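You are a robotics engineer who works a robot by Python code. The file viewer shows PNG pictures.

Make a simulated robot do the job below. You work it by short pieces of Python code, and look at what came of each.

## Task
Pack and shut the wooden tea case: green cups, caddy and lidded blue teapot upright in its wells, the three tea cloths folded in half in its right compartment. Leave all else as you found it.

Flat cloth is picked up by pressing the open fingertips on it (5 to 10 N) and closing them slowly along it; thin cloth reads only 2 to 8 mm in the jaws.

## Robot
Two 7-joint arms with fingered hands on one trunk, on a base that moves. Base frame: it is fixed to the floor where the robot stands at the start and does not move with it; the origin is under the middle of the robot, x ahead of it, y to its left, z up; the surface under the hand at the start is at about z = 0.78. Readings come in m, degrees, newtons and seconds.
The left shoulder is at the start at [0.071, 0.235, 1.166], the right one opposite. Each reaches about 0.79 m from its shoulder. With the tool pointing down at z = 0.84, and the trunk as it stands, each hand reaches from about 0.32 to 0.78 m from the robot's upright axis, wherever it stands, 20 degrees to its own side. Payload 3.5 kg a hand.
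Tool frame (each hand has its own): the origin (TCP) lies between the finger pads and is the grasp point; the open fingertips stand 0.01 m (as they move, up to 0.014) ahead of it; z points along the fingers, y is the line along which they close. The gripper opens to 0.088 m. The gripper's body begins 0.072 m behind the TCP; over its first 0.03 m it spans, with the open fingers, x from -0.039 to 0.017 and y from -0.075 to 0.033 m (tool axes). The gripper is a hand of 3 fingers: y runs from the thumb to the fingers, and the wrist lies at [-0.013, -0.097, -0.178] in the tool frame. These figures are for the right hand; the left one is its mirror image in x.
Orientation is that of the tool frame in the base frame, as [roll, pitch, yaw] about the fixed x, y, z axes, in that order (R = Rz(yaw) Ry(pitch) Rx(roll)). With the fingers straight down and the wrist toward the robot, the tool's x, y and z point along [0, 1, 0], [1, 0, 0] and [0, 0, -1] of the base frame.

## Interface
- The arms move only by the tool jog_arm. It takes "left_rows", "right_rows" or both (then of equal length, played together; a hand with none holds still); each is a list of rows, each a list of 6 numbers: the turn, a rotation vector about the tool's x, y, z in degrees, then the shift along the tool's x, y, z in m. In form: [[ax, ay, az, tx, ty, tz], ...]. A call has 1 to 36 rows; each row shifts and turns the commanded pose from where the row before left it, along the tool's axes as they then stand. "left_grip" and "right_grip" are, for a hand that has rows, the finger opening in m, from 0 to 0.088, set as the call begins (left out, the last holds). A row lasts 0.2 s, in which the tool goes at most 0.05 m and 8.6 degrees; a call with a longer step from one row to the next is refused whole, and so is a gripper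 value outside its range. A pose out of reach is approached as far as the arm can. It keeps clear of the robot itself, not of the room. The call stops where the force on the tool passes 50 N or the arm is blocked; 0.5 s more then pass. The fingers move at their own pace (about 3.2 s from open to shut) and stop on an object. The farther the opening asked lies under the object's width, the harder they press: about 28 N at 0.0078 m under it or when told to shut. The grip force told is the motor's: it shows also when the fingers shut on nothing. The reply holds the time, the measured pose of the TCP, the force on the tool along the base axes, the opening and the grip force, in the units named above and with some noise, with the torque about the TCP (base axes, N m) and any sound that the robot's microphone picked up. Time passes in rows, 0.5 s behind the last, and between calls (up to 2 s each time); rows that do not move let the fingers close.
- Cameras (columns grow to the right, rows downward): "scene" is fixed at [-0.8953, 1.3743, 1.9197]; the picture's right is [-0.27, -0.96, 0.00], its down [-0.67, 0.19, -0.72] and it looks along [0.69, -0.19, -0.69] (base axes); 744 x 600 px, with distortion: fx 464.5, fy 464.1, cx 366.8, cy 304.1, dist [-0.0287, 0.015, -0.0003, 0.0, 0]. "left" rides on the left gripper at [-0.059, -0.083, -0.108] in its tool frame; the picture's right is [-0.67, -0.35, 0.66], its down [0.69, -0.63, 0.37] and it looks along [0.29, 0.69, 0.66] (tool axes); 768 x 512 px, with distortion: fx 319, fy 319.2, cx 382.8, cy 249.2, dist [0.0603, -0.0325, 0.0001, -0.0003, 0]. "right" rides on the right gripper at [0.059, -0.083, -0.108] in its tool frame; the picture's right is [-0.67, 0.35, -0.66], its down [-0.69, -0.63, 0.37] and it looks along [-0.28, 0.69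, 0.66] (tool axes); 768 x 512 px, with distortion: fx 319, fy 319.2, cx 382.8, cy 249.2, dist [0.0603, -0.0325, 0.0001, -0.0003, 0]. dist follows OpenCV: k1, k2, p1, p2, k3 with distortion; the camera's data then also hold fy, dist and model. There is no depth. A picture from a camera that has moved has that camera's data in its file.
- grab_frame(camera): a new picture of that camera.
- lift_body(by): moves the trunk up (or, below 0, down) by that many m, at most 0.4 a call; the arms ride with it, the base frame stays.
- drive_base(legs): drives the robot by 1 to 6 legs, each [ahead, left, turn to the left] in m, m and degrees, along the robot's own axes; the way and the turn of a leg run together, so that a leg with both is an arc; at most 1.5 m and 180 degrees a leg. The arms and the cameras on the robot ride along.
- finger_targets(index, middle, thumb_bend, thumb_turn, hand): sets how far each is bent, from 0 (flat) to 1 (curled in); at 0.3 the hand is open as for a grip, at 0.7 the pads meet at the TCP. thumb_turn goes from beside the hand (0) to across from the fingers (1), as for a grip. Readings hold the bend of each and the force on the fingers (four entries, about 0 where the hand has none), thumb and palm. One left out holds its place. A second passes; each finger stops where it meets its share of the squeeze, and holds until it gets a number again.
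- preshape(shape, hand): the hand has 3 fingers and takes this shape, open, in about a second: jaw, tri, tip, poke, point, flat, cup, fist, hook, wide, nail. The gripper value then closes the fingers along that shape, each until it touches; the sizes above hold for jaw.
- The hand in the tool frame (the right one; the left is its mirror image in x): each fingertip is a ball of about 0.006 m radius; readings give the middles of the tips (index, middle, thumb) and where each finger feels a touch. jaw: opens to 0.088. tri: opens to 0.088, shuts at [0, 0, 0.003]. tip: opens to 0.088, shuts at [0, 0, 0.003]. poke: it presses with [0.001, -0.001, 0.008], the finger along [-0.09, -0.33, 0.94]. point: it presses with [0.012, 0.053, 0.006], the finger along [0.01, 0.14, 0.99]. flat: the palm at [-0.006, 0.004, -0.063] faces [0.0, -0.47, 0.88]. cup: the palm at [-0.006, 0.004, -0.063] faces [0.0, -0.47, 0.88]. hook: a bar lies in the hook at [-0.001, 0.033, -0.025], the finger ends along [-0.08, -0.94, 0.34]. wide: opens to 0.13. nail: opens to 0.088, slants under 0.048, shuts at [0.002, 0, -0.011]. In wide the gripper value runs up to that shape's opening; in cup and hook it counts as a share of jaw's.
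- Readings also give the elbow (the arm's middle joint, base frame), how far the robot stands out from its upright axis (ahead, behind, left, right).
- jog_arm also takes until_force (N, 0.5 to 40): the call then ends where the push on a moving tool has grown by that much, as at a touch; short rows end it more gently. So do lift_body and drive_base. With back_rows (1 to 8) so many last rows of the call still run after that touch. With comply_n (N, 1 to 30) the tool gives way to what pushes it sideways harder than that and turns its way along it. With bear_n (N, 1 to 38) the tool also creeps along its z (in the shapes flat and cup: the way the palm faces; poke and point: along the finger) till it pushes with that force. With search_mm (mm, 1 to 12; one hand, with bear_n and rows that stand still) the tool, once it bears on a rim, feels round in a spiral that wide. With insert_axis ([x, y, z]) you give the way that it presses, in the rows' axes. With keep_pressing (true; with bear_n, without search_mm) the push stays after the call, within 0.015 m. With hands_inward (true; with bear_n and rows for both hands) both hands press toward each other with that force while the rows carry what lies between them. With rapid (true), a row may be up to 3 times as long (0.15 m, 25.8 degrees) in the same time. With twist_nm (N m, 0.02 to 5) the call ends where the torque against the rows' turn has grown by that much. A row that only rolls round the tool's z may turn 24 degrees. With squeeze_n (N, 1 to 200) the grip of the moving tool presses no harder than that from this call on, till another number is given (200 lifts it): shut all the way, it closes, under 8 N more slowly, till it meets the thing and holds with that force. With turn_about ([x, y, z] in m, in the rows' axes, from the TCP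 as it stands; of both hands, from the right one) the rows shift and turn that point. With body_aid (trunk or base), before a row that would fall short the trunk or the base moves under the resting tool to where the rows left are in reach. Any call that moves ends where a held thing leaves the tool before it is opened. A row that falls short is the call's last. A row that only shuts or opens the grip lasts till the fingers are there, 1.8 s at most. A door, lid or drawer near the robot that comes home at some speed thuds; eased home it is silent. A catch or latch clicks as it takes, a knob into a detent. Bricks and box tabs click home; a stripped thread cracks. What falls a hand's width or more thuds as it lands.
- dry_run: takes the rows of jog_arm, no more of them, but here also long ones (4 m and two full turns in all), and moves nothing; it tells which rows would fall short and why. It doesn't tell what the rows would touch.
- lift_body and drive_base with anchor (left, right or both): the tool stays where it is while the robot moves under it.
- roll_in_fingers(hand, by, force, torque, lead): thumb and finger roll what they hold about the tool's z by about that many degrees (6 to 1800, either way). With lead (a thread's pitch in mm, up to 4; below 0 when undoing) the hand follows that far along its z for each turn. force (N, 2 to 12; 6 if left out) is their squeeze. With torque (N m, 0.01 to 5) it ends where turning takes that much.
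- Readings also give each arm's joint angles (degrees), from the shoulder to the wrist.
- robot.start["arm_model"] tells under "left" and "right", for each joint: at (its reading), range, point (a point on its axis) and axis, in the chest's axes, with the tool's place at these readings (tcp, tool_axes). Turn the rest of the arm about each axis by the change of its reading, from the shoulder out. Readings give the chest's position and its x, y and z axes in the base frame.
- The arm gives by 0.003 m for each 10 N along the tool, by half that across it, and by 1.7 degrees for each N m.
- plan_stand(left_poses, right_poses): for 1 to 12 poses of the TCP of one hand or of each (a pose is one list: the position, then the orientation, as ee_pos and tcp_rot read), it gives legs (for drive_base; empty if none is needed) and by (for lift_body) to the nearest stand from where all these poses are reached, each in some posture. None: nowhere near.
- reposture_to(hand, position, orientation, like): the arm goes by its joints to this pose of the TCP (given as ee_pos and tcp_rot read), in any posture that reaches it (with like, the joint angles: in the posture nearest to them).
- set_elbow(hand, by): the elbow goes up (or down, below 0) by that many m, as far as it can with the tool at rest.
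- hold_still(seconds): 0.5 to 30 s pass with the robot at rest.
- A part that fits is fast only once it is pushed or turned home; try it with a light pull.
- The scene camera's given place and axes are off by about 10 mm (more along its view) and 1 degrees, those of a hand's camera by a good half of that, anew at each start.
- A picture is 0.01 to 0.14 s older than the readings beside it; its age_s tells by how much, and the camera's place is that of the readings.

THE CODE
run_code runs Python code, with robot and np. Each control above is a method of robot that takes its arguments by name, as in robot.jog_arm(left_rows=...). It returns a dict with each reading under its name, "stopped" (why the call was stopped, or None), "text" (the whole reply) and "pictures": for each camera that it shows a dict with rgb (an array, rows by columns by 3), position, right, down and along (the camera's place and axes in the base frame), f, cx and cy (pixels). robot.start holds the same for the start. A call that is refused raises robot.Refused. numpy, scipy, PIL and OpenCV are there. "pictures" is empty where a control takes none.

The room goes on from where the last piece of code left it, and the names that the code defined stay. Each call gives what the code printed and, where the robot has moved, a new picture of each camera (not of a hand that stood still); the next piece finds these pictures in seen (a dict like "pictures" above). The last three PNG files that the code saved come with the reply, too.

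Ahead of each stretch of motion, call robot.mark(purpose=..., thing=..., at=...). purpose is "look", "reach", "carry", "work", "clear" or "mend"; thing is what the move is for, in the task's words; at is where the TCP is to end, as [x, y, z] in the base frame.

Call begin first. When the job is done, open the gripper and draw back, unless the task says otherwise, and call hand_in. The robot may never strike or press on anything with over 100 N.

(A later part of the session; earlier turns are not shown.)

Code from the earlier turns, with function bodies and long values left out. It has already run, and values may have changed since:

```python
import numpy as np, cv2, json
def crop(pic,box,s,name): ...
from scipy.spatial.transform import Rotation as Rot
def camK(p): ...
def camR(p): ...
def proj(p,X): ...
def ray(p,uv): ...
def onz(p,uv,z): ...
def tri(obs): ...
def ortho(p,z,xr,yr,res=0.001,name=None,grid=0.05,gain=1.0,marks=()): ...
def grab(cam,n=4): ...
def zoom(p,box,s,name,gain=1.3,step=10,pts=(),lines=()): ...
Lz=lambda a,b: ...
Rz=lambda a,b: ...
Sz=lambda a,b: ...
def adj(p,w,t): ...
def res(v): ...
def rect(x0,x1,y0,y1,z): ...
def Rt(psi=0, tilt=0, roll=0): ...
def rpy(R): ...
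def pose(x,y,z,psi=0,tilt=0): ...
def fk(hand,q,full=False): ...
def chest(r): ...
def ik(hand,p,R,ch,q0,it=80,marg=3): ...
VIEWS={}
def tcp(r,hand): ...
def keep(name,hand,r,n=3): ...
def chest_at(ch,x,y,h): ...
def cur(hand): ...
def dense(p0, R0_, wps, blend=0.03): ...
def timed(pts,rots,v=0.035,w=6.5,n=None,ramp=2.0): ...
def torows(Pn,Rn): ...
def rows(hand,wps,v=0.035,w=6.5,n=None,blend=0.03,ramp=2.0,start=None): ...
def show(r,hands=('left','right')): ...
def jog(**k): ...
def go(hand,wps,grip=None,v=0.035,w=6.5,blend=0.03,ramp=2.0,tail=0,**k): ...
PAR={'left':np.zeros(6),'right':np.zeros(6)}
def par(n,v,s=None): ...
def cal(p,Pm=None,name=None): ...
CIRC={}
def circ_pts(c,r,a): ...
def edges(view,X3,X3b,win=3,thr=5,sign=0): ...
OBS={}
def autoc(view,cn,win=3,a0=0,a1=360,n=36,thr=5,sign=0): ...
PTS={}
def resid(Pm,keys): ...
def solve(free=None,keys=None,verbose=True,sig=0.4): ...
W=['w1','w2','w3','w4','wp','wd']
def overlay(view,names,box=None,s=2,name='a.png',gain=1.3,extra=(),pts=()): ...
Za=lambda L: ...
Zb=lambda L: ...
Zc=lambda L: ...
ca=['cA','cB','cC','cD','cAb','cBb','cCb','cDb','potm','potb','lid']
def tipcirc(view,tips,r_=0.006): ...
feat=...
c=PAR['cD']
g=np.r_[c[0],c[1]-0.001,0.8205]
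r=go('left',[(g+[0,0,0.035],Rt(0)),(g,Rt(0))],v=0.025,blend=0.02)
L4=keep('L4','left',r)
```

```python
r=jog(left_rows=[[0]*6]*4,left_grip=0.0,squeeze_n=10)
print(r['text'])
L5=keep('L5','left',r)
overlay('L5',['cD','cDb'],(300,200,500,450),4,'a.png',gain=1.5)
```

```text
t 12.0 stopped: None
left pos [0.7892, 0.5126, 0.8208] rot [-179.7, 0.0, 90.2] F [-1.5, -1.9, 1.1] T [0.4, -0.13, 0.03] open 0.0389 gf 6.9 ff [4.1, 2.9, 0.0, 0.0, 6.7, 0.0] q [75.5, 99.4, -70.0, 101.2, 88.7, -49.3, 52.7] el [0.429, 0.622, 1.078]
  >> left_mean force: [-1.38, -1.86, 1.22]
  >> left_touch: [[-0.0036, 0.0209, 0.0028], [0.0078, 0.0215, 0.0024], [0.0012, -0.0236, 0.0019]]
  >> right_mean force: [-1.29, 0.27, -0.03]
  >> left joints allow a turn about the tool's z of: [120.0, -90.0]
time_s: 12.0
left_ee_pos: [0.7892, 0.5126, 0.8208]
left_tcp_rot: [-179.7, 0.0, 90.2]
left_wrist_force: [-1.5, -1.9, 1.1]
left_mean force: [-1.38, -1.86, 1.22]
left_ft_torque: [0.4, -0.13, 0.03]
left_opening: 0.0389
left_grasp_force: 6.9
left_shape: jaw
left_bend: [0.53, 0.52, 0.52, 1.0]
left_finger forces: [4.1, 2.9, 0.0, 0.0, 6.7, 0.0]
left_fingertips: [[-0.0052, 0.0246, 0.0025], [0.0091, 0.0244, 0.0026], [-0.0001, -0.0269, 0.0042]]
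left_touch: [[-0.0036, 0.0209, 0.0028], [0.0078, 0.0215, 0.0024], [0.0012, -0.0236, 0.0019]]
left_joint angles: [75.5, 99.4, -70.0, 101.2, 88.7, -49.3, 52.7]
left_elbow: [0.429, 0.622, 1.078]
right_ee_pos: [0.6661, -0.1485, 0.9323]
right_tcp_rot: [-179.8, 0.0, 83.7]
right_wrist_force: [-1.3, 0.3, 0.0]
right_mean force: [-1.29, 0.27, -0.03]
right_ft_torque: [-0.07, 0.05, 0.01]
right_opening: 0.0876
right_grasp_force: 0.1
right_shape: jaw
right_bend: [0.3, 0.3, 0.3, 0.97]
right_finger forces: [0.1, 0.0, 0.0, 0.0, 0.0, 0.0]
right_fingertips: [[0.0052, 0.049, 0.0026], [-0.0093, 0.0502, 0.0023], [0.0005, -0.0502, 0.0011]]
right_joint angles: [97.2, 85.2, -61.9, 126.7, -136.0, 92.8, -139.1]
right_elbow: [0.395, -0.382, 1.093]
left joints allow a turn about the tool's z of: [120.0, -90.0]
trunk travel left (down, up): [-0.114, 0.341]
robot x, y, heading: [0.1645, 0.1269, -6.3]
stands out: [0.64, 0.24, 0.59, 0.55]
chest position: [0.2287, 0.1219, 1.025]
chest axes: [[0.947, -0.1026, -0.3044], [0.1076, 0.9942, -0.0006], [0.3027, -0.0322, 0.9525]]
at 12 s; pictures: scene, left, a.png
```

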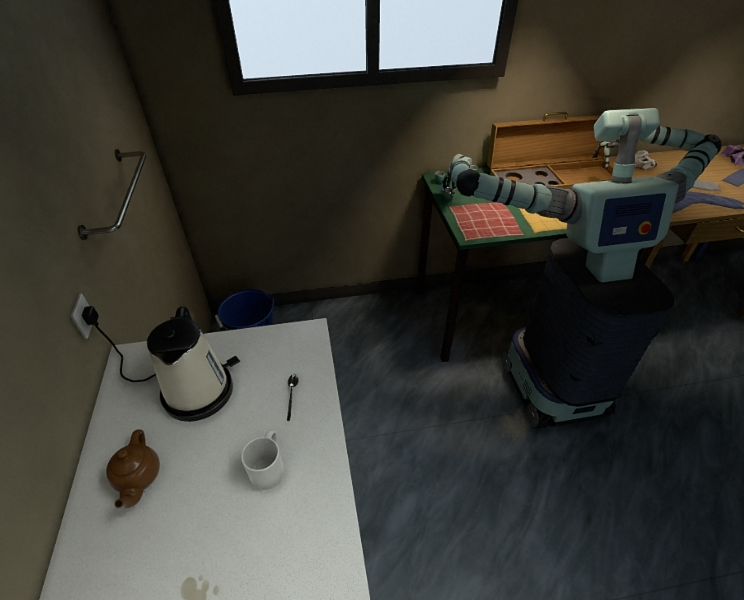

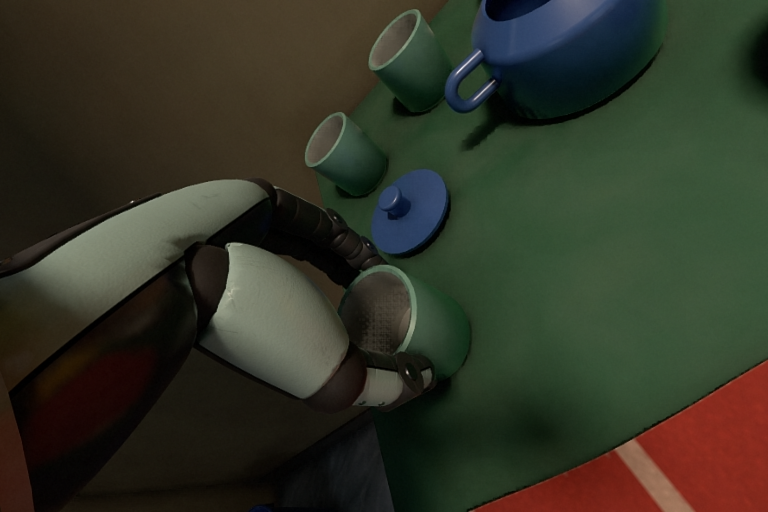

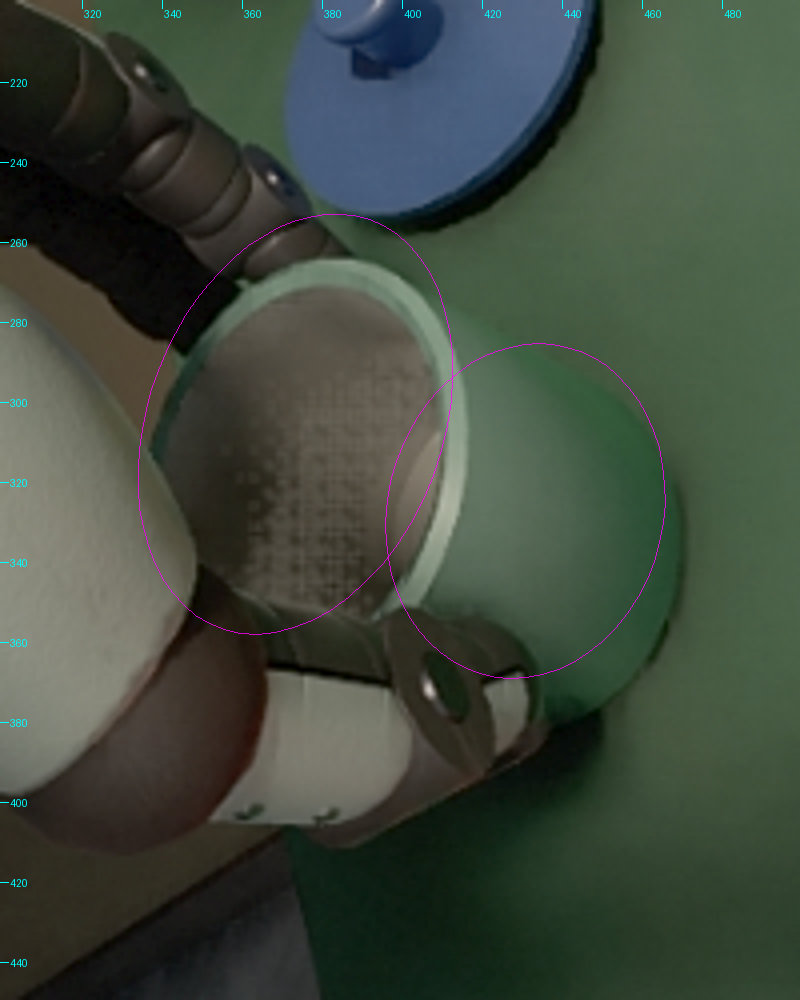

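```python
w=PAR['w4'];p0,_=cur('left')
robot.mark(purpose="carry",thing="green cup",at=[w[0],w[1],0.831])
PSI=-60
wp=[(p0+[0,0,0.095],Rt(0),0.06),([w[0],w[1]+0.03,0.915],Rt(PSI),0.05),([w[0]+0.003,w[1],0.872],Rt(PSI))]
print(robot.dry_run(left_rows=rows('left',wp))['text'])
r=go('left',wp,tail=1)
L6=keep('L6','left',r);R6=keep('R6','right',r)
overlay('L6',W,None,1.6,'a.png',gain=1.5);overlay('R6',W,(0,0,320,250),3,'b.png')
```

```text
every row is in reach
left fingertips at the last pose, as now bent (base frame): [[0.738, -0.012, 0.869], [0.75, -0.005, 0.869], [0.716, 0.035, 0.869]]
t 17.1 stopped: None
left pos [0.7308, 0.0123, 0.8718] rot [-180.0, -0.1, 29.9] F [-0.5, 0.5, -0.2] T [0.1, 0.04, -0.05] open 0.0389 gf 6.8 ff [4.2, 2.6, 0.1, 0.1, 6.6, 0.0] q [100.3, 39.1, -66.6, 92.4, 94.7, -71.4, 43.3] el [0.613, 0.38, 1.027]
  >> left_touch: [[-0.004, 0.0206, 0.0026], [0.0078, 0.0206, 0.0035], [0.0005, -0.0239, 0.0018]]
  >> left joints allow a turn about the tool's z of: [90.0, -110.0]
at 17 s; pictures: scene, left, a.png, b.png
```

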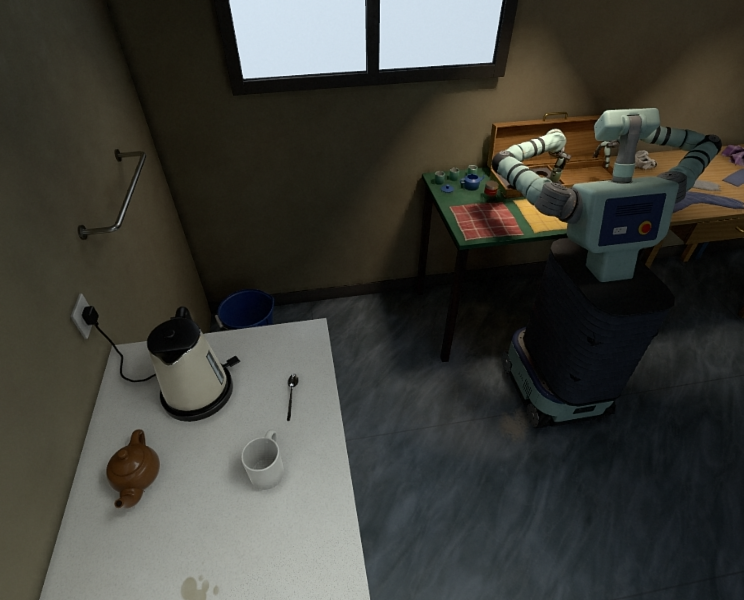

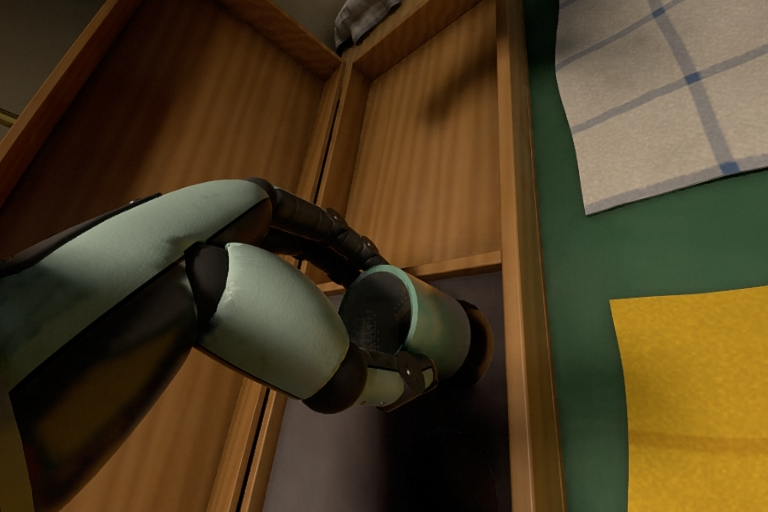

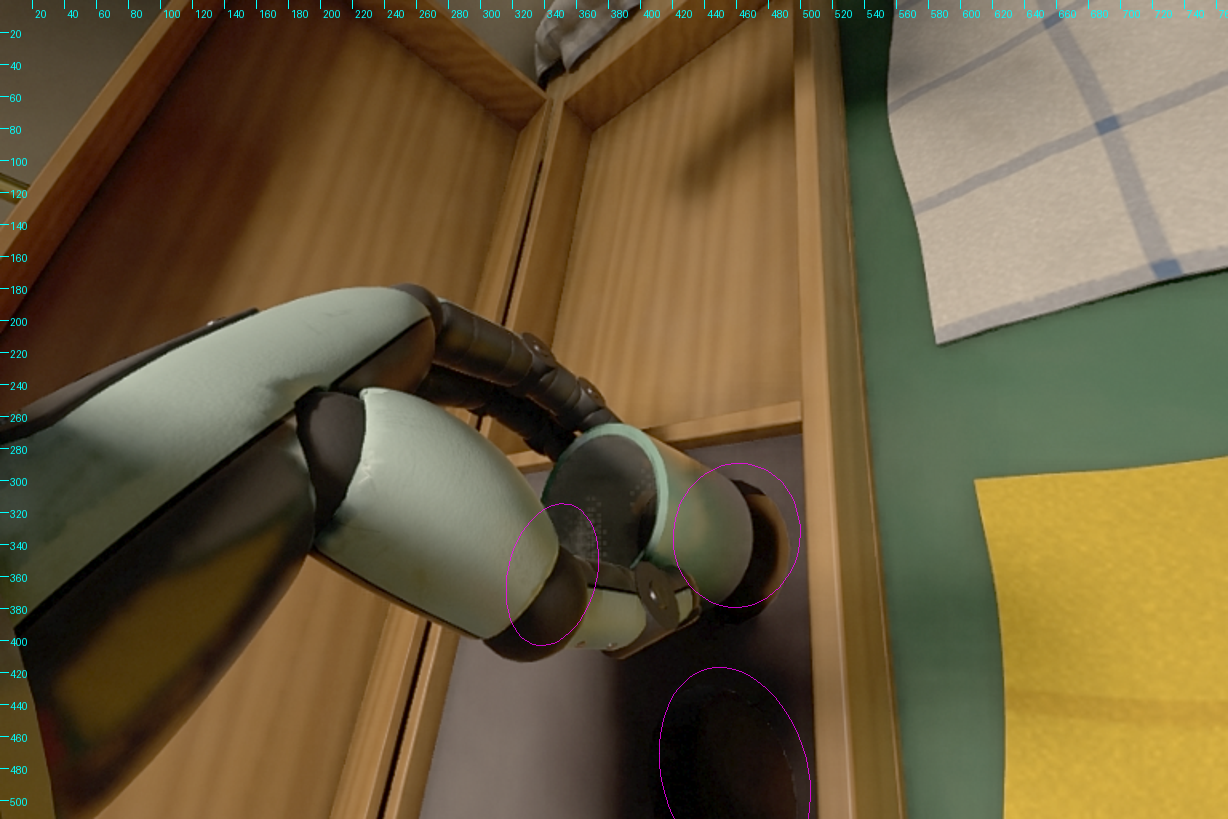

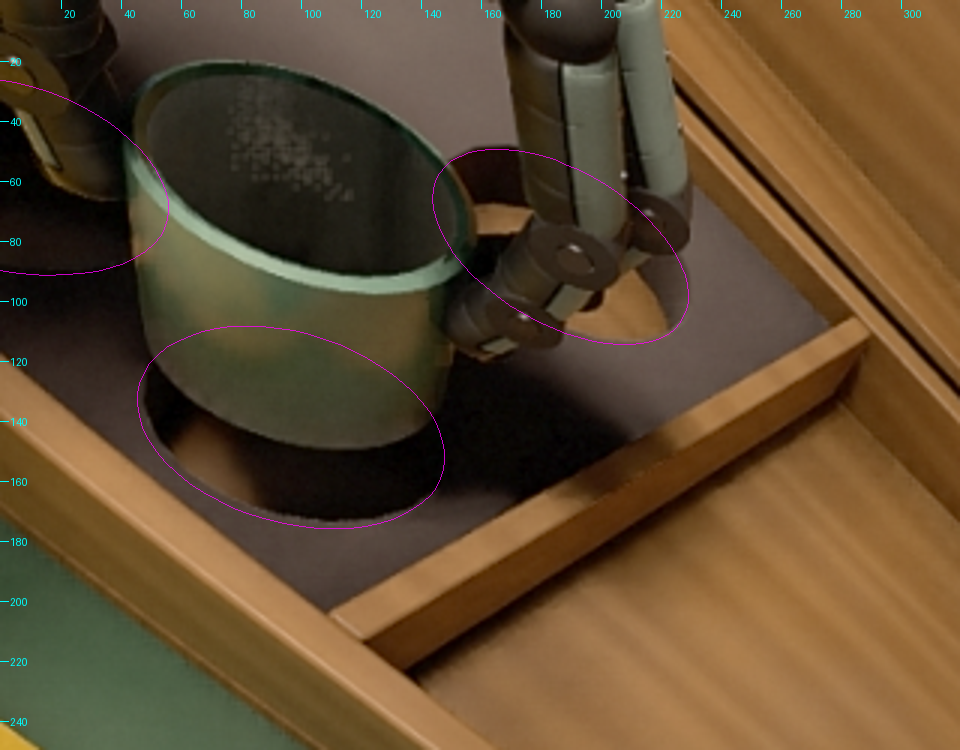

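```python
L6=keep('L6','left',r,8)
zoom(L6,(330,190,630,512),3.5,'a.png',gain=2.6,step=20)
zoom(L4,(290,0,670,270),3.5,'b.png',gain=1.6,step=20)
zoom(R6,(0,0,300,330),3.5,'c.png',gain=1.8,step=20)
```

```text
at 17 s; pictures: a.png, b.png, c.png
```

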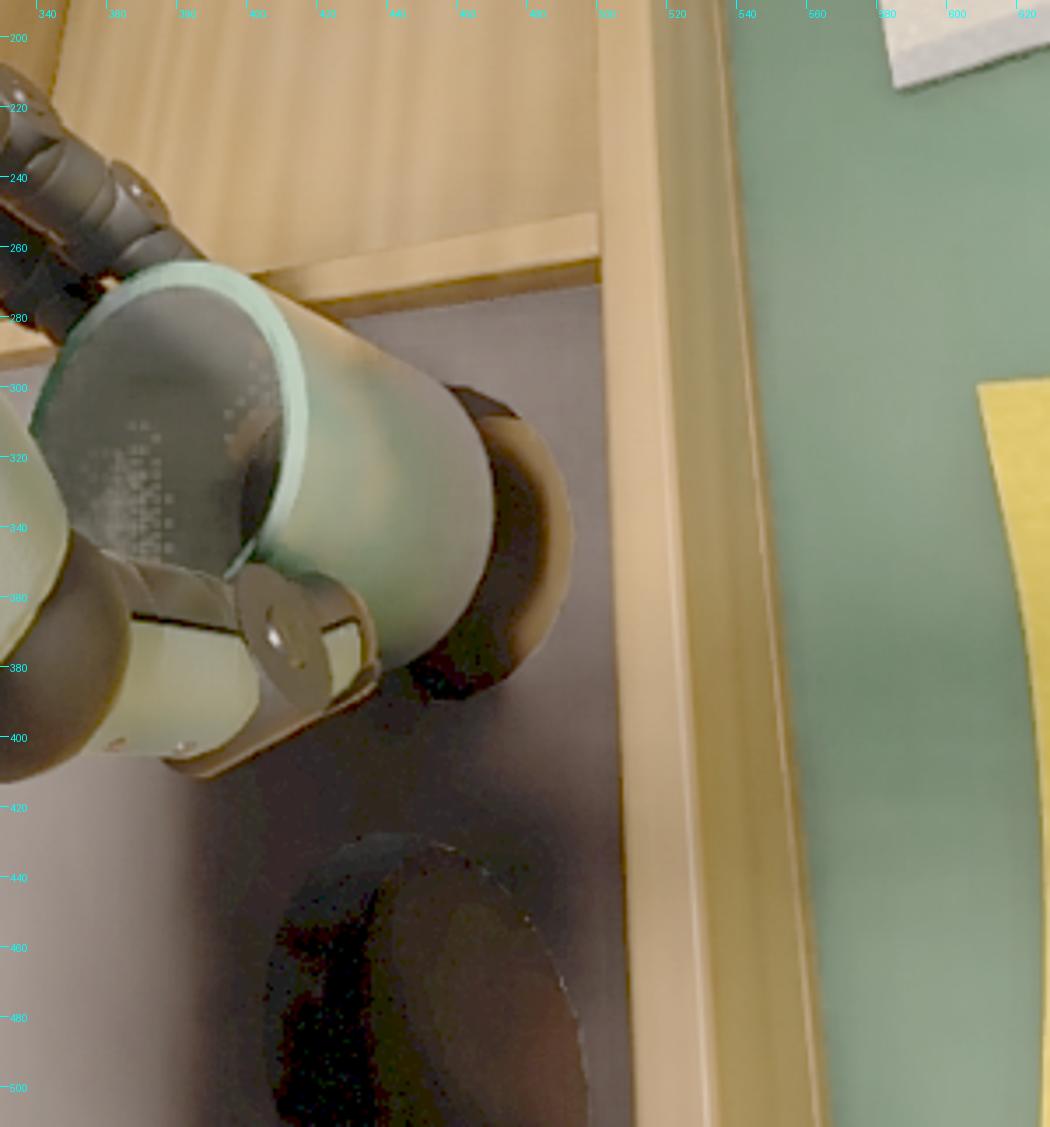

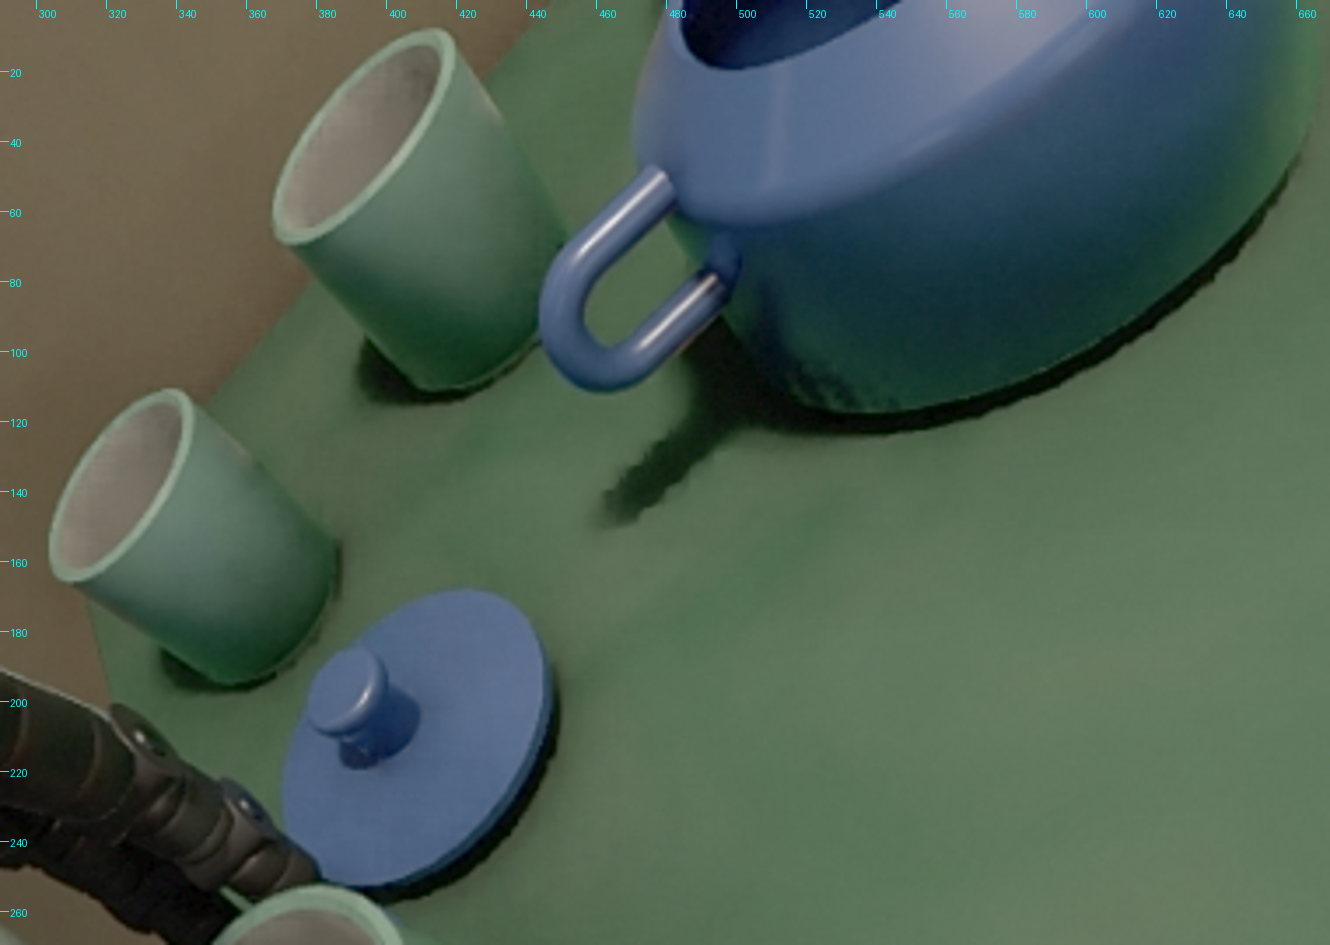

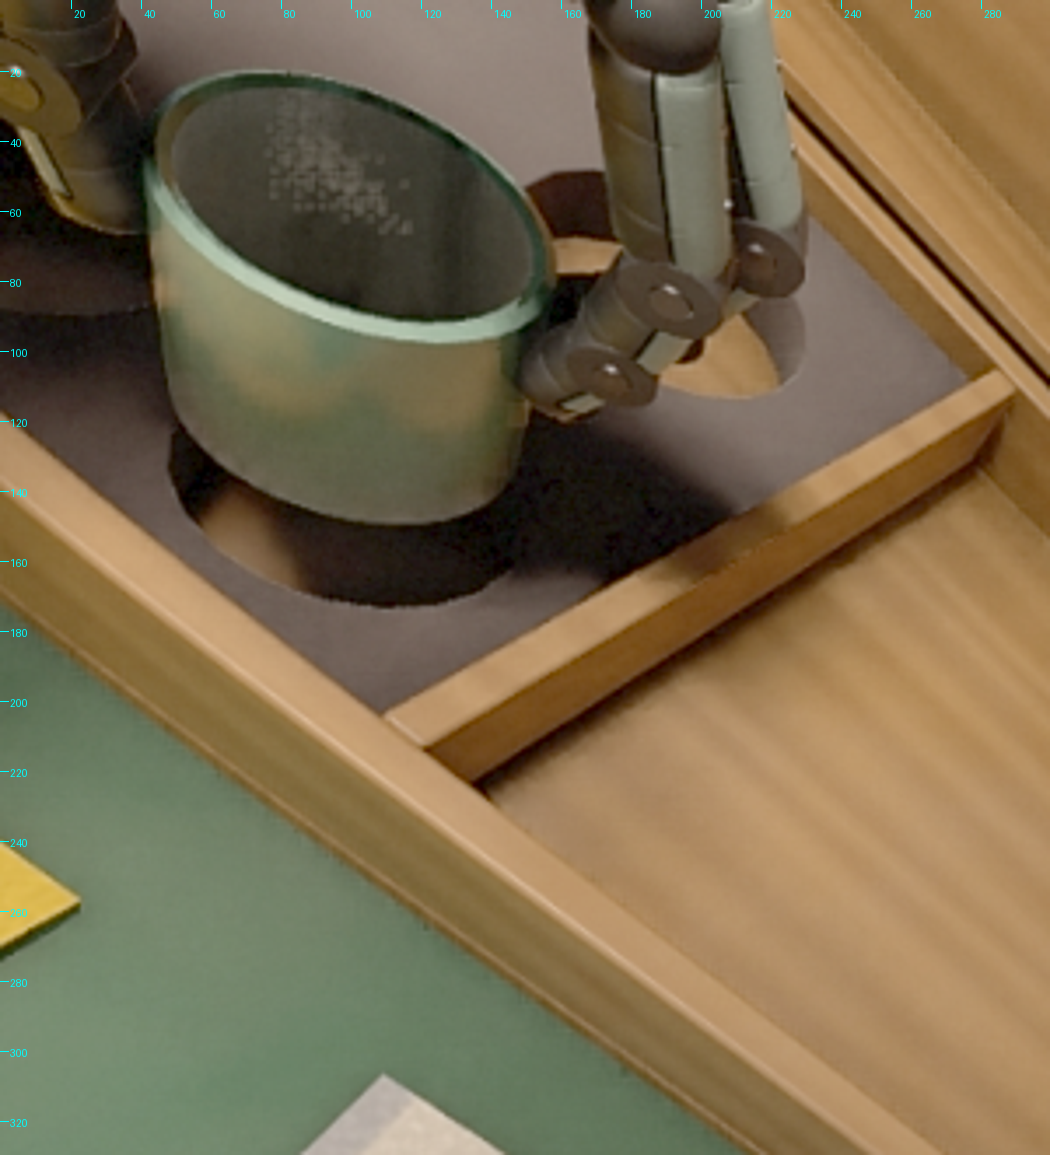

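```python
def Z(x0,y0,s): return lambda L:np.array([(x0+a/s-.5,y0+b/s-.5) for a,b in L])
A=Z(330,190,3.5);B=Z(290,0,3.5);C=Z(0,0,3.5)
OBS[('L6','w4')]=A([(455,385),(520,418),(555,460),(572,535),(558,610),(515,668),(455,700)])
OBS[('L6','w3')]=A([(400,833),(455,850),(520,905),(560,985),(588,1090),(266,990),(290,905),(340,852)])
OBS[('R6','w4')]=C([(168,465),(200,530),(290,588),(390,606),(470,595)])
OBS[('R6','wd')]=C([(580,171),(540,182),(740,397),(790,378),(806,335)])
par('ht',(0.002,-0.0008),0.001);par('hb',(0.002,-0.0008),0.002);par('hz',0.0,0.001)
def held(view,top):
    def f(Pm):
        P_,R_=VIEWS[view]['tcp'];z5=VIEWS['L5']['tcp'][0][2]
        t=np.r_[Pm['ht'],z5-Pm['zc']+Pm['hz']] if top else np.r_[Pm['hb'],z5-Pm['zt']+Pm['hz']]
        return P_+R_@t+Pm['v_'+view][3:],Pm['rcup' if top else 'rcupb'][0]
    return f
CIRC['h6t']=held('L6',1);CIRC['h6b']=held('L6',0)
OBS[('L6','h6t')]=A([(195,261),(110,290),(60,350),(35,420),(270,295),(305,380),(300,480),(270,545)])
OBS[('L6','h6b')]=A([(460,400),(488,460),(493,530),(470,605),(430,650)])
OBS[('R6','h6t')]=C([(260,70),(180,88),(143,165),(175,235),(260,300),(420,342),(520,328),(555,275),(520,185),(400,103)])
OBS[('R6','h6b')]=C([(185,425),(250,480),(330,515),(410,524),(480,505),(515,465)])
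def point(n,init,obs):
    par(n,init);PTS[n]=lambda Pm,n=n:Pm[n]
    for v,uv in obs.items():OBS[(v,n)]=np.array(uv,float).ravel()
point('yfr',(.655,-.008,.784),dict(L6=A([(977,383)]),R6=C([(80,902)]),L0=Lz(931,505),R0=Rz(275,478)))
point('wfl',(.654,-.06,.784),dict(L6=A([(895,88)]),R6=C([(383,1074)]),L0=Lz(1076,379),R0=Rz(399,581)))
point('dfl',(.69,-.024,.824),dict(L6=A([(600,258)]),R6=C([(383,715)]),L0=Lz(848,346),R0=Rz(421,406),L2=(340+1190/3-.5,129/3-.5)))
point('dfr',(.69,-.032,.824),dict(L6=A([(597,211)]),R6=C([(426,747)]),L0=Lz(869,329),R0=Rz(441,425),L2=(340+1218/3-.5,104/3-.5)))
point('dbr',(.87,-.05,.824),dict(R6=C([(1016,393)]),L0=Lz(598,115),R0=Rz(758,313)))
OBS[('L4','cA')]=B([(170,389),(100,440),(50,540),(72,582),(130,540),(180,465),(193,415)])
OBS[('L4','cB')]=B([(432,29),(340,90),(273,205),(295,245),(370,205),(440,105),(455,55)])
OBS[('L4','cAb')]=B([(232,684),(280,665),(320,615),(335,560)])
OBS[('L4','cBb')]=B([(435,389),(480,378),(530,340)])
OBS[('L4','lid')]=B([(470,588),(400,610),(283,790),(300,850),(430,868),(520,775),(548,680),(525,612)])
OBS[('L4','potb')]=B([(870,412),(1000,388),(1120,330),(1230,243),(1290,160)])
OBS[('L4','potm')]=B([(682,20),(700,58),(740,69),(820,45),(890,5)])
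autoc('L4','cD',win=2.5,a0=-140,a1=20,n=12)
solve(verbose=False,sig=3);solve()
overlay('L6',['w4','w3','h6t','h6b'],(330,190,630,512),3.5,'a.png',gain=2.6);overlay('R6',['w4','wd','h6t','h6b'],(0,0,300,250),3.5,'b.png',gain=1.8)
print({k:(v*1000).round(1).tolist() for k,v in PAR.items() if k.startswith('v_')})
print(CIRC['h6t'](PAR),CIRC['h6b'](PAR))
```

```text
left [-0.0111  0.0026  0.0052  0.0003  0.0009  0.0057] +- [1.3 1.3 1.2 1.3 0.9 1.4]
right [-0.0021  0.0109 -0.0079  0.0065 -0.0037  0.0037] +- [1.6 1.9 1.4 1.4 0.9 1.4]
zf [0.8119] +- [2.]
rc [0.0246] +- [0.1]
rp [0.0398] +- [0.1]
rd [0.0302] +- [0.1]
w1 [0.7558 0.2111] +- [0.8 0.6]
w2 [0.7484 0.1447] +- [0.8 0.5]
w3 [0.7411 0.078 ] +- [0.8 0.4]
w4 [0.7337 0.0114] +- [0.8 0.4]
wp [0.8422 0.1557] +- [1.  0.5]
wd [0.8269 0.0167] +- [0.9 0.4]
zt [0.7831] +- [2.]
zb [0.7906] +- [2.1]
zc [0.8279] +- [1.9]
rcup [0.023] +- [0.1]
rcupb [0.0222] +- [0.2]
cA [0.9395 0.4946] +- [1.2 0.8]
cB [0.9509 0.415 ] +- [1.2 0.7]
cC [0.9511 0.3195] +- [1.2 0.8]
cD [0.795  0.5141] +- [0.9 0.7]
pot [0.8576 0.3664] +- [1.  0.6]
zpm [0.8343] +- [2.]
rpm [0.0254] +- [0.1]
rpb [0.0361] +- [0.4]
lid [0.8644 0.4855] +- [1.1 0.7]
zl [0.7887] +- [2.]
rl [0.0303] +- [0.2]
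f_h1 [-0.0018 -0.0449 -0.0368] +- [2.1 1.4 2.7]
f_h2 [-0.0011 -0.0477 -0.0285] +- [2.1 1.3 2.9]
f_it [-0.0039  0.053   0.0056] +- [1.7 4.1 3.6]
f_mt [0.0106 0.0529 0.0058] +- [2.1 4.  3.6]
f_cap [-0.004  -0.0419 -0.0083] +- [2.1 1.5 3.7]
f_nail [ 0.0014 -0.0561  0.0022] +- [2.4 1.1 4.2]
ht [ 0.0019 -0.0007] +- [0.5 0.6]
hb [0.002  0.0003] +- [0.5 0.6]
hz [-0.0001] +- [0.5]
yfr [ 0.6587 -0.0076  0.7831] +- [0.7 0.4 2.1]
wfl [ 0.6575 -0.058   0.784 ] +- [0.8 0.4 2.1]
dfl [ 0.6956 -0.0232  0.8222] +- [0.8 0.4 2.1]
dfr [ 0.6952 -0.0309  0.8215] +- [0.8 0.4 2.1]
dbr [ 0.8731 -0.0507  0.8228] +- [2.4 0.6 2.6]
{'L0:w1': 0.22, 'L0:w2': 0.15, 'L0:w3': 0.14, 'L0:w4': 0.18, 'L0:wp': 0.17, 'L0:wd': 0.22, 'L1:w2': 0.13, 'L1:w3': 0.16, 'L1:w4': 0.17, 'L1:wp': 0.16, 'L1:wd': 0.15, 'L2:w1': 0.26, 'L2:w2': 0.22, 'L2:w3': 0.26, 'L2:w4': 0.22, 'L2:wp': 0.14, 'L2:wd': 0.21, 'R0:w2': 0.3, 'R0:w3': 0.22, 'R0:w4': 0.16, 'R0:wp': 0.24, 'R0:wd': 0.16, 'R1:w4': 0.41, 'R1:wd': 0.2, 'R2:w3': 0.4, 'R2:w4': 0.27, 'R2:wd': 0.25, 'L0:w1b': 0.21, 'L0:w2b': 0.17, 'L0:w3b': 0.13, 'L0:w4b': 0.12, 'L0:wpb': 0.24, 'L0:wdb': 0.22, 'L2:w1b': 0.22, 'L2:w2b': 0.28, 'L2:w3b': 0.18, 'L2:w4b': 0.28, 'L2:wpb': 0.21, 'L2:wdb': 0.18, 'R0:w2b': 0.24, 'R0:w3b': 0.17, 'R0:w4b': 0.33, 'R0:wdb': 0.23, 'R2:w3b': 0.25, 'R2:w4b': 0.22, 'R2:wdb': 0.2, 'L3:cD': 0.39, 'L3:cA': 0.72, 'L3:cB': 0.63, 'L3:cC': 0.59, 'L2:cD': 0.5, 'L3:cAb': 0.6, 'L3:cBb': 0.39, 'L3:cDb': 0.36, 'L2:cDb': 0.56, 'L3:potm': 0.44, 'L3:potb': 0.64, 'L0:potm': 0.5, 'L3:lid': 0.23, 'L2:lid': 0.46, 'L2:fl_h1': 0.13, 'R2:fr_h1': 0.13, 'L2:fl_h2': 0.19, 'R2:fr_h2': 0.19, 'L2:fl_it': 0.27, 'R2:fr_it': 0.28, 'L2:fl_mt': 0.16, 'R2:fr_mt': 0.16, 'L2:fl_cap': 0.23, 'R2:fr_cap': 0.24, 'L2:fl_nail': 0.21, 'R2:fr_nail': 0.23, 'L6:w4': 0.33, 'L6:w3': 0.48, 'R6:w4': 0.33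, 'R6:wd': 0.35, 'L6:h6t': 0.75, 'L6:h6b': 0.55, 'R6:h6t': 1.01, 'R6:h6b': 0.55, 'L6:yfr': 0.31, 'R6:yfr': 0.26, 'L0:yfr': 0.04, 'R0:yfr': 0.13, 'L6:wfl': 0.11, 'R6:wfl': 0.12, 'L0:wfl': 0.2, 'R0:wfl': 0.14, 'L6:dfl': 0.4, 'R6:dfl': 0.16, 'L0:dfl': 0.22, 'R0:dfl': 0.18, 'L2:dfl': 0.11, 'L6:dfr': 0.18, 'R6:dfr': 0.11, 'L0:dfr': 0.31, 'R0:dfr': 0.49, 'L2:dfr': 0.16, 'R6:dbr': 0.13, 'L0:dbr': 0.29, 'R0:dbr': 0.02, 'L4:cA': 0.63, 'L4:cB': 0.53, 'L4:cAb': 0.44, 'L4:cBb': 0.66, 'L4:lid': 0.42, 'L4:potb': 0.26, 'L4:potm': 0.64, 'L4:cD': 0.17}
{'v_L0': [-0.7, 0.8, 0.3, -0.2, 0.1, 0.3], 'v_L1': [-0.1, 1.2, 0.0, 0.7, 0.1, 0.3], 'v_L2': [-0.0, -0.7, -0.1, 1.3, 0.4, -0.5], 'v_R0': [-0.5, 0.2, -0.1, -0.7, -0.2, 0.3], 'v_R1': [-0.0, 0.8, -0.0, 0.4, -0.2, 0.2], 'v_R2': [0.2, -1.4, 0.5, 0.6, 0.5, -0.7], 'v_L3': [-0.1, -0.4, -0.8, 0.1, -0.1, -0.0], 'v_L6': [0.7, -1.0, -0.0, -0.7, -0.4, 0.5], 'v_R6': [-0.6, -0.1, -0.8, -0.9, -0.2, 0.0], 'v_L4': [-0.7, -0.2, 0.5, -0.5, 0.1, -0.2]}
(array([0.7313, 0.0134, 0.8795]), np.float64(0.022951652447377548)) (array([0.7319, 0.0126, 0.8347]), np.float64(0.02216669380121536))
at 17 s; pictures: a.png, b.png
```

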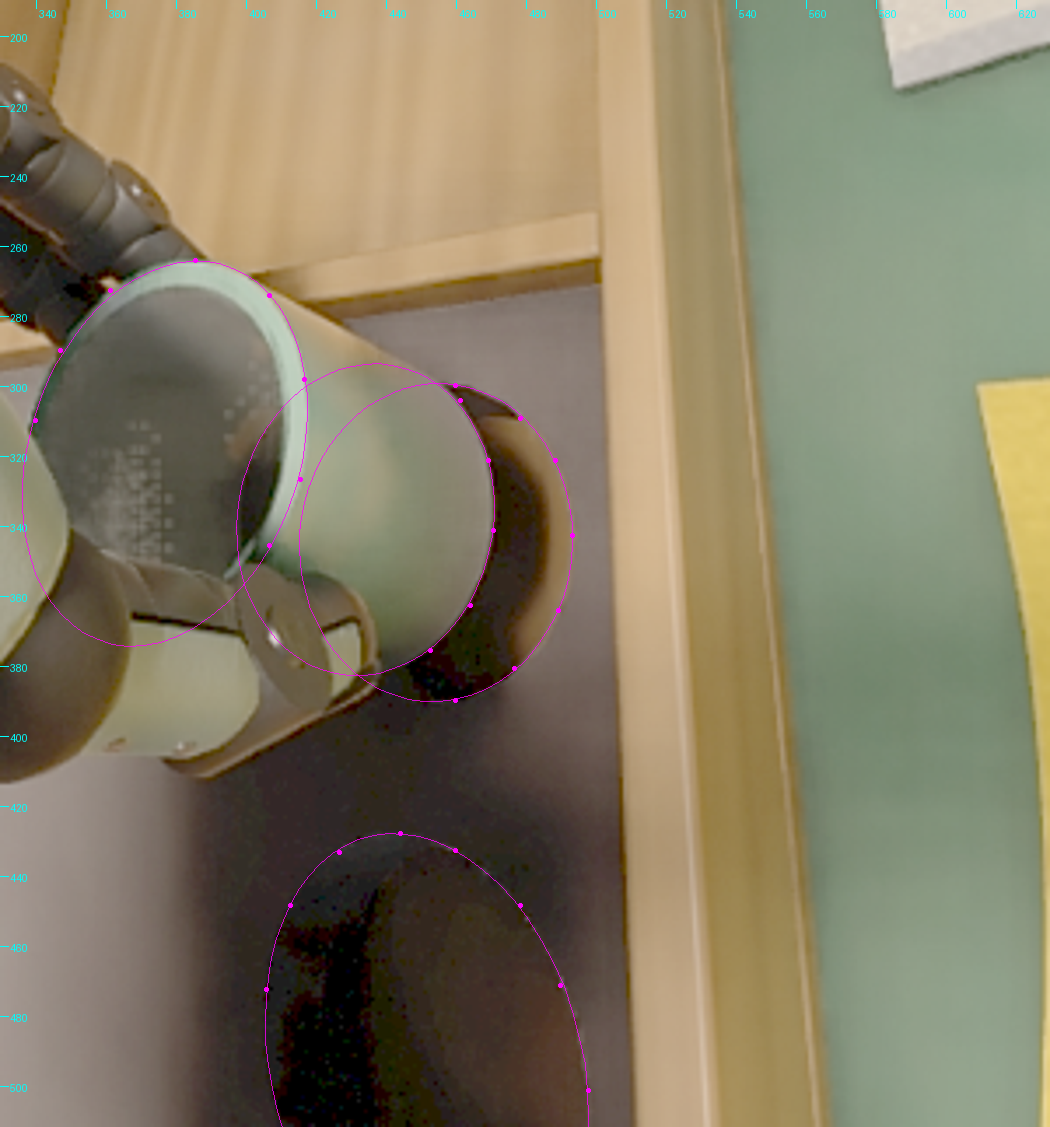

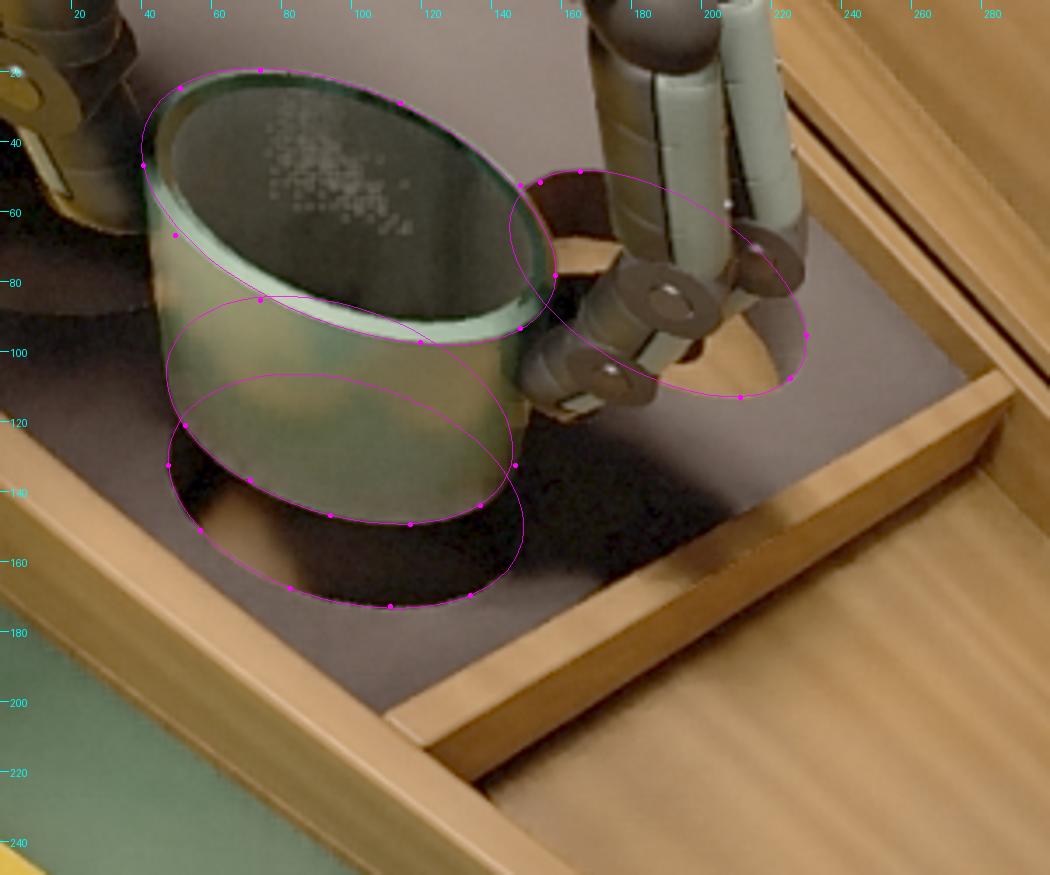

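```python
p0,R_=cur('left');d=np.r_[PAR['w4']-CIRC['h6b'](PAR)[0][:2],0];print(d)
t=p0+d;robot.mark(purpose="carry",thing="green cup",at=[t[0],t[1],0.828])
r=go('left',[([t[0],t[1],0.858],None),([t[0],t[1],0.8255],None)],v=0.006,blend=0.004,ramp=1,until_force=5)
L7=keep('L7','left',r);R7=keep('R7','right',r)
overlay('R7',['w4','wd'],(0,0,300,250),3.5,'b.png',gain=1.8)
```

```text
[ 0.0018 -0.0013  0.    ]
t 19.8 stopped: stopped in row 9 (left hand): the force on the tool changed by as much as was asked; the commanded pose now lies on the row's line, as far along as the tool got
left pos [0.7323, 0.0108, 0.8297] rot [-180.0, -0.1, 29.9] F [0.2, -0.8, 2.3] T [0.32, 0.02, -0.03] open 0.0384 gf 8.9 ff [5.2, 3.4, 0.0, 0.0, 8.0, 0.0] q [95.9, 37.4, -67.9, 91.7, 89.0, -67.9, 42.3] el [0.612, 0.379, 1.001]
  >> left_touch: [[-0.0038, 0.021, 0.0029], [0.0076, 0.0218, 0.0046], [0.0004, -0.0228, 0.0017]]
  >> left joints allow a turn about the tool's z of: [90.0, -110.0]
  >> stopped in row 9 (left hand): the force on the tool changed by as much as was asked; the commanded pose now lies on the row's line, as far along as the tool got
at 20 s; pictures: scene, left, b.png
```

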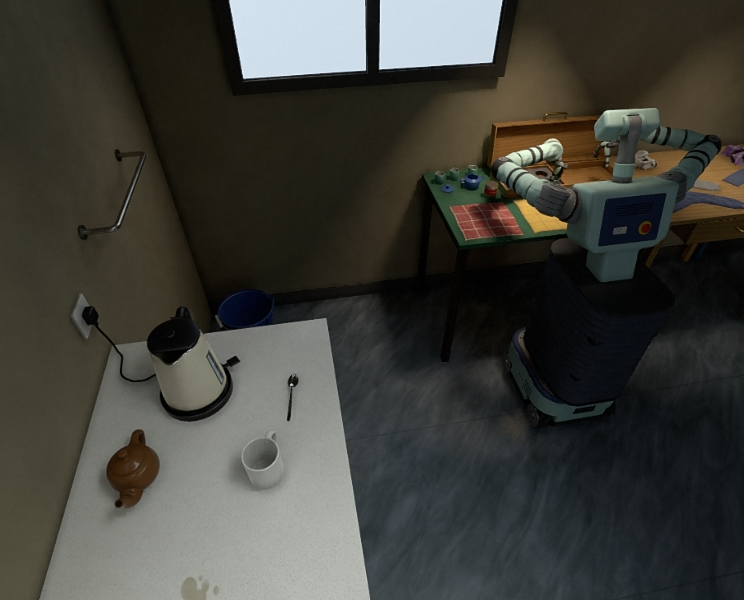

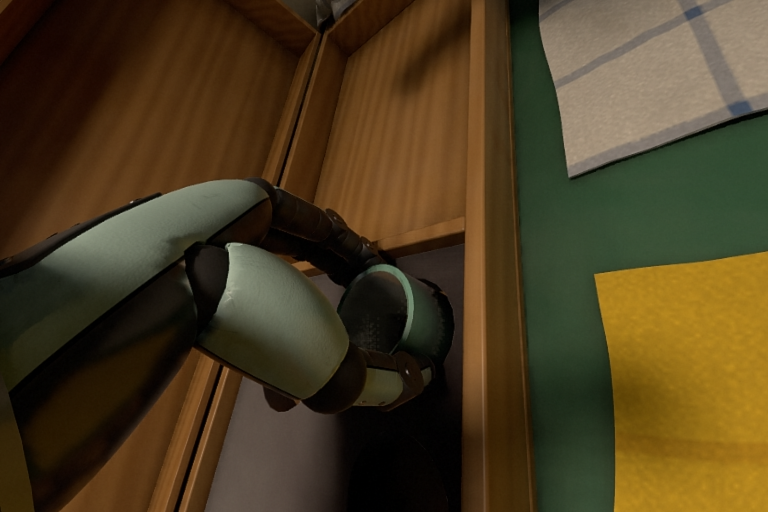

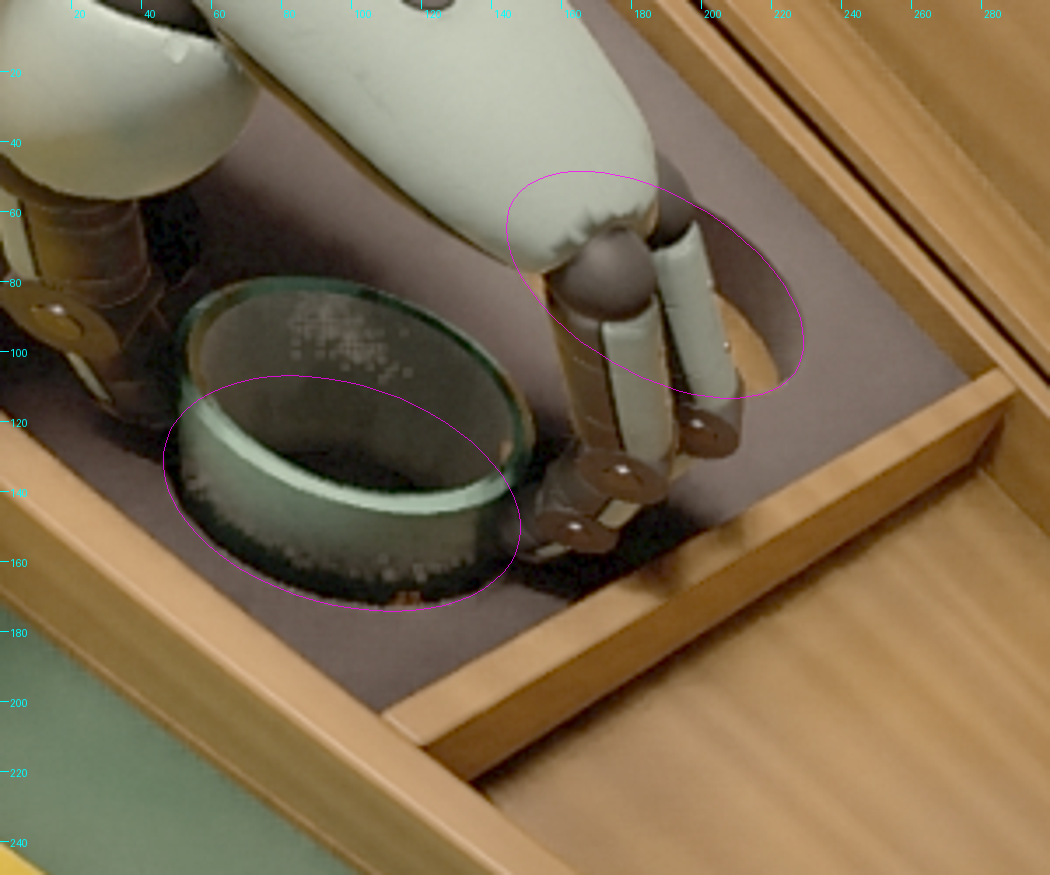

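```python
def release(hand,op,up=0.035,thing="green cup",still=3):
    p0,R_=cur(hand);robot.mark(purpose="clear",thing=thing,at=list(p0+[0,0,up]))
    rw=[[0]*6]*still+rows(hand,[(p0+[0,0,up],None)],v=0.02,ramp=1)
    return jog(**{hand+'_rows':rw,hand+'_grip':op})
def cupgrasp(n,psi):
    R_=Rt(psi);return np.r_[PAR[n],0.8208]-R_@np.array([0.002,-0.0005,0]),R_
r=release('left',0.049)
g,Rg=cupgrasp('cA',0)
robot.mark(purpose="reach",thing="green cup",at=list(g))
p0,_=cur('left')
wp=[([p0[0]+0.01,p0[1]+0.05,0.90],Rt(-55),0.04),([0.80,0.33,0.90],Rt(-20),0.1),(g+[0,0,0.06],Rg,0.03),(g,Rg)]
print(robot.dry_run(left_rows=rows('left',wp))['text'])
r=go('left',wp,grip=0.064,tail=1)
L8=keep('L8','left',r);R8=keep('R8','right',r)
overlay('L8',ca,(300,0,768,480),2,'a.png',gain=1.5);overlay('R8',['w4','wd'],(0,0,300,250),3,'b.png',gain=1.5)
```

```text
t 22.4 stopped: None
left pos [0.7326, 0.0105, 0.8642] rot [-180.0, -0.1, 29.9] F [-1.9, 0.3, -0.2] T [0.08, -0.16, -0.1] open 0.0483 gf 0.0 ff [0.0, 0.0, 0.0, 0.0, 0.1, 0.0] q [99.5, 38.4, -66.7, 91.8, 93.7, -70.9, 42.8] el [0.614, 0.378, 1.022]
  >> left joints allow a turn about the tool's z of: [90.0, -110.0]
every row is in reach
left fingertips at the last pose, as now bent (base frame): [[0.969, 0.488, 0.817], [0.969, 0.503, 0.816], [0.908, 0.493, 0.818]]
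t 27.2 stopped: None
left pos [0.9397, 0.495, 0.8201] rot [179.9, 0.0, 89.8] F [-1.6, 0.0, 1.2] T [0.12, -0.17, 0.04] open 0.0639 gf 0.1 ff [0.0, 0.0, 0.1, 0.1, 0.0, 0.0] q [83.9, 67.5, -62.0, 53.5, 97.0, -60.1, 29.5] el [0.552, 0.532, 1.013]
  >> left joints allow a turn about the tool's z of: [30.0, -70.0]
at 27 s; pictures: scene, left, a.png, b.png
```

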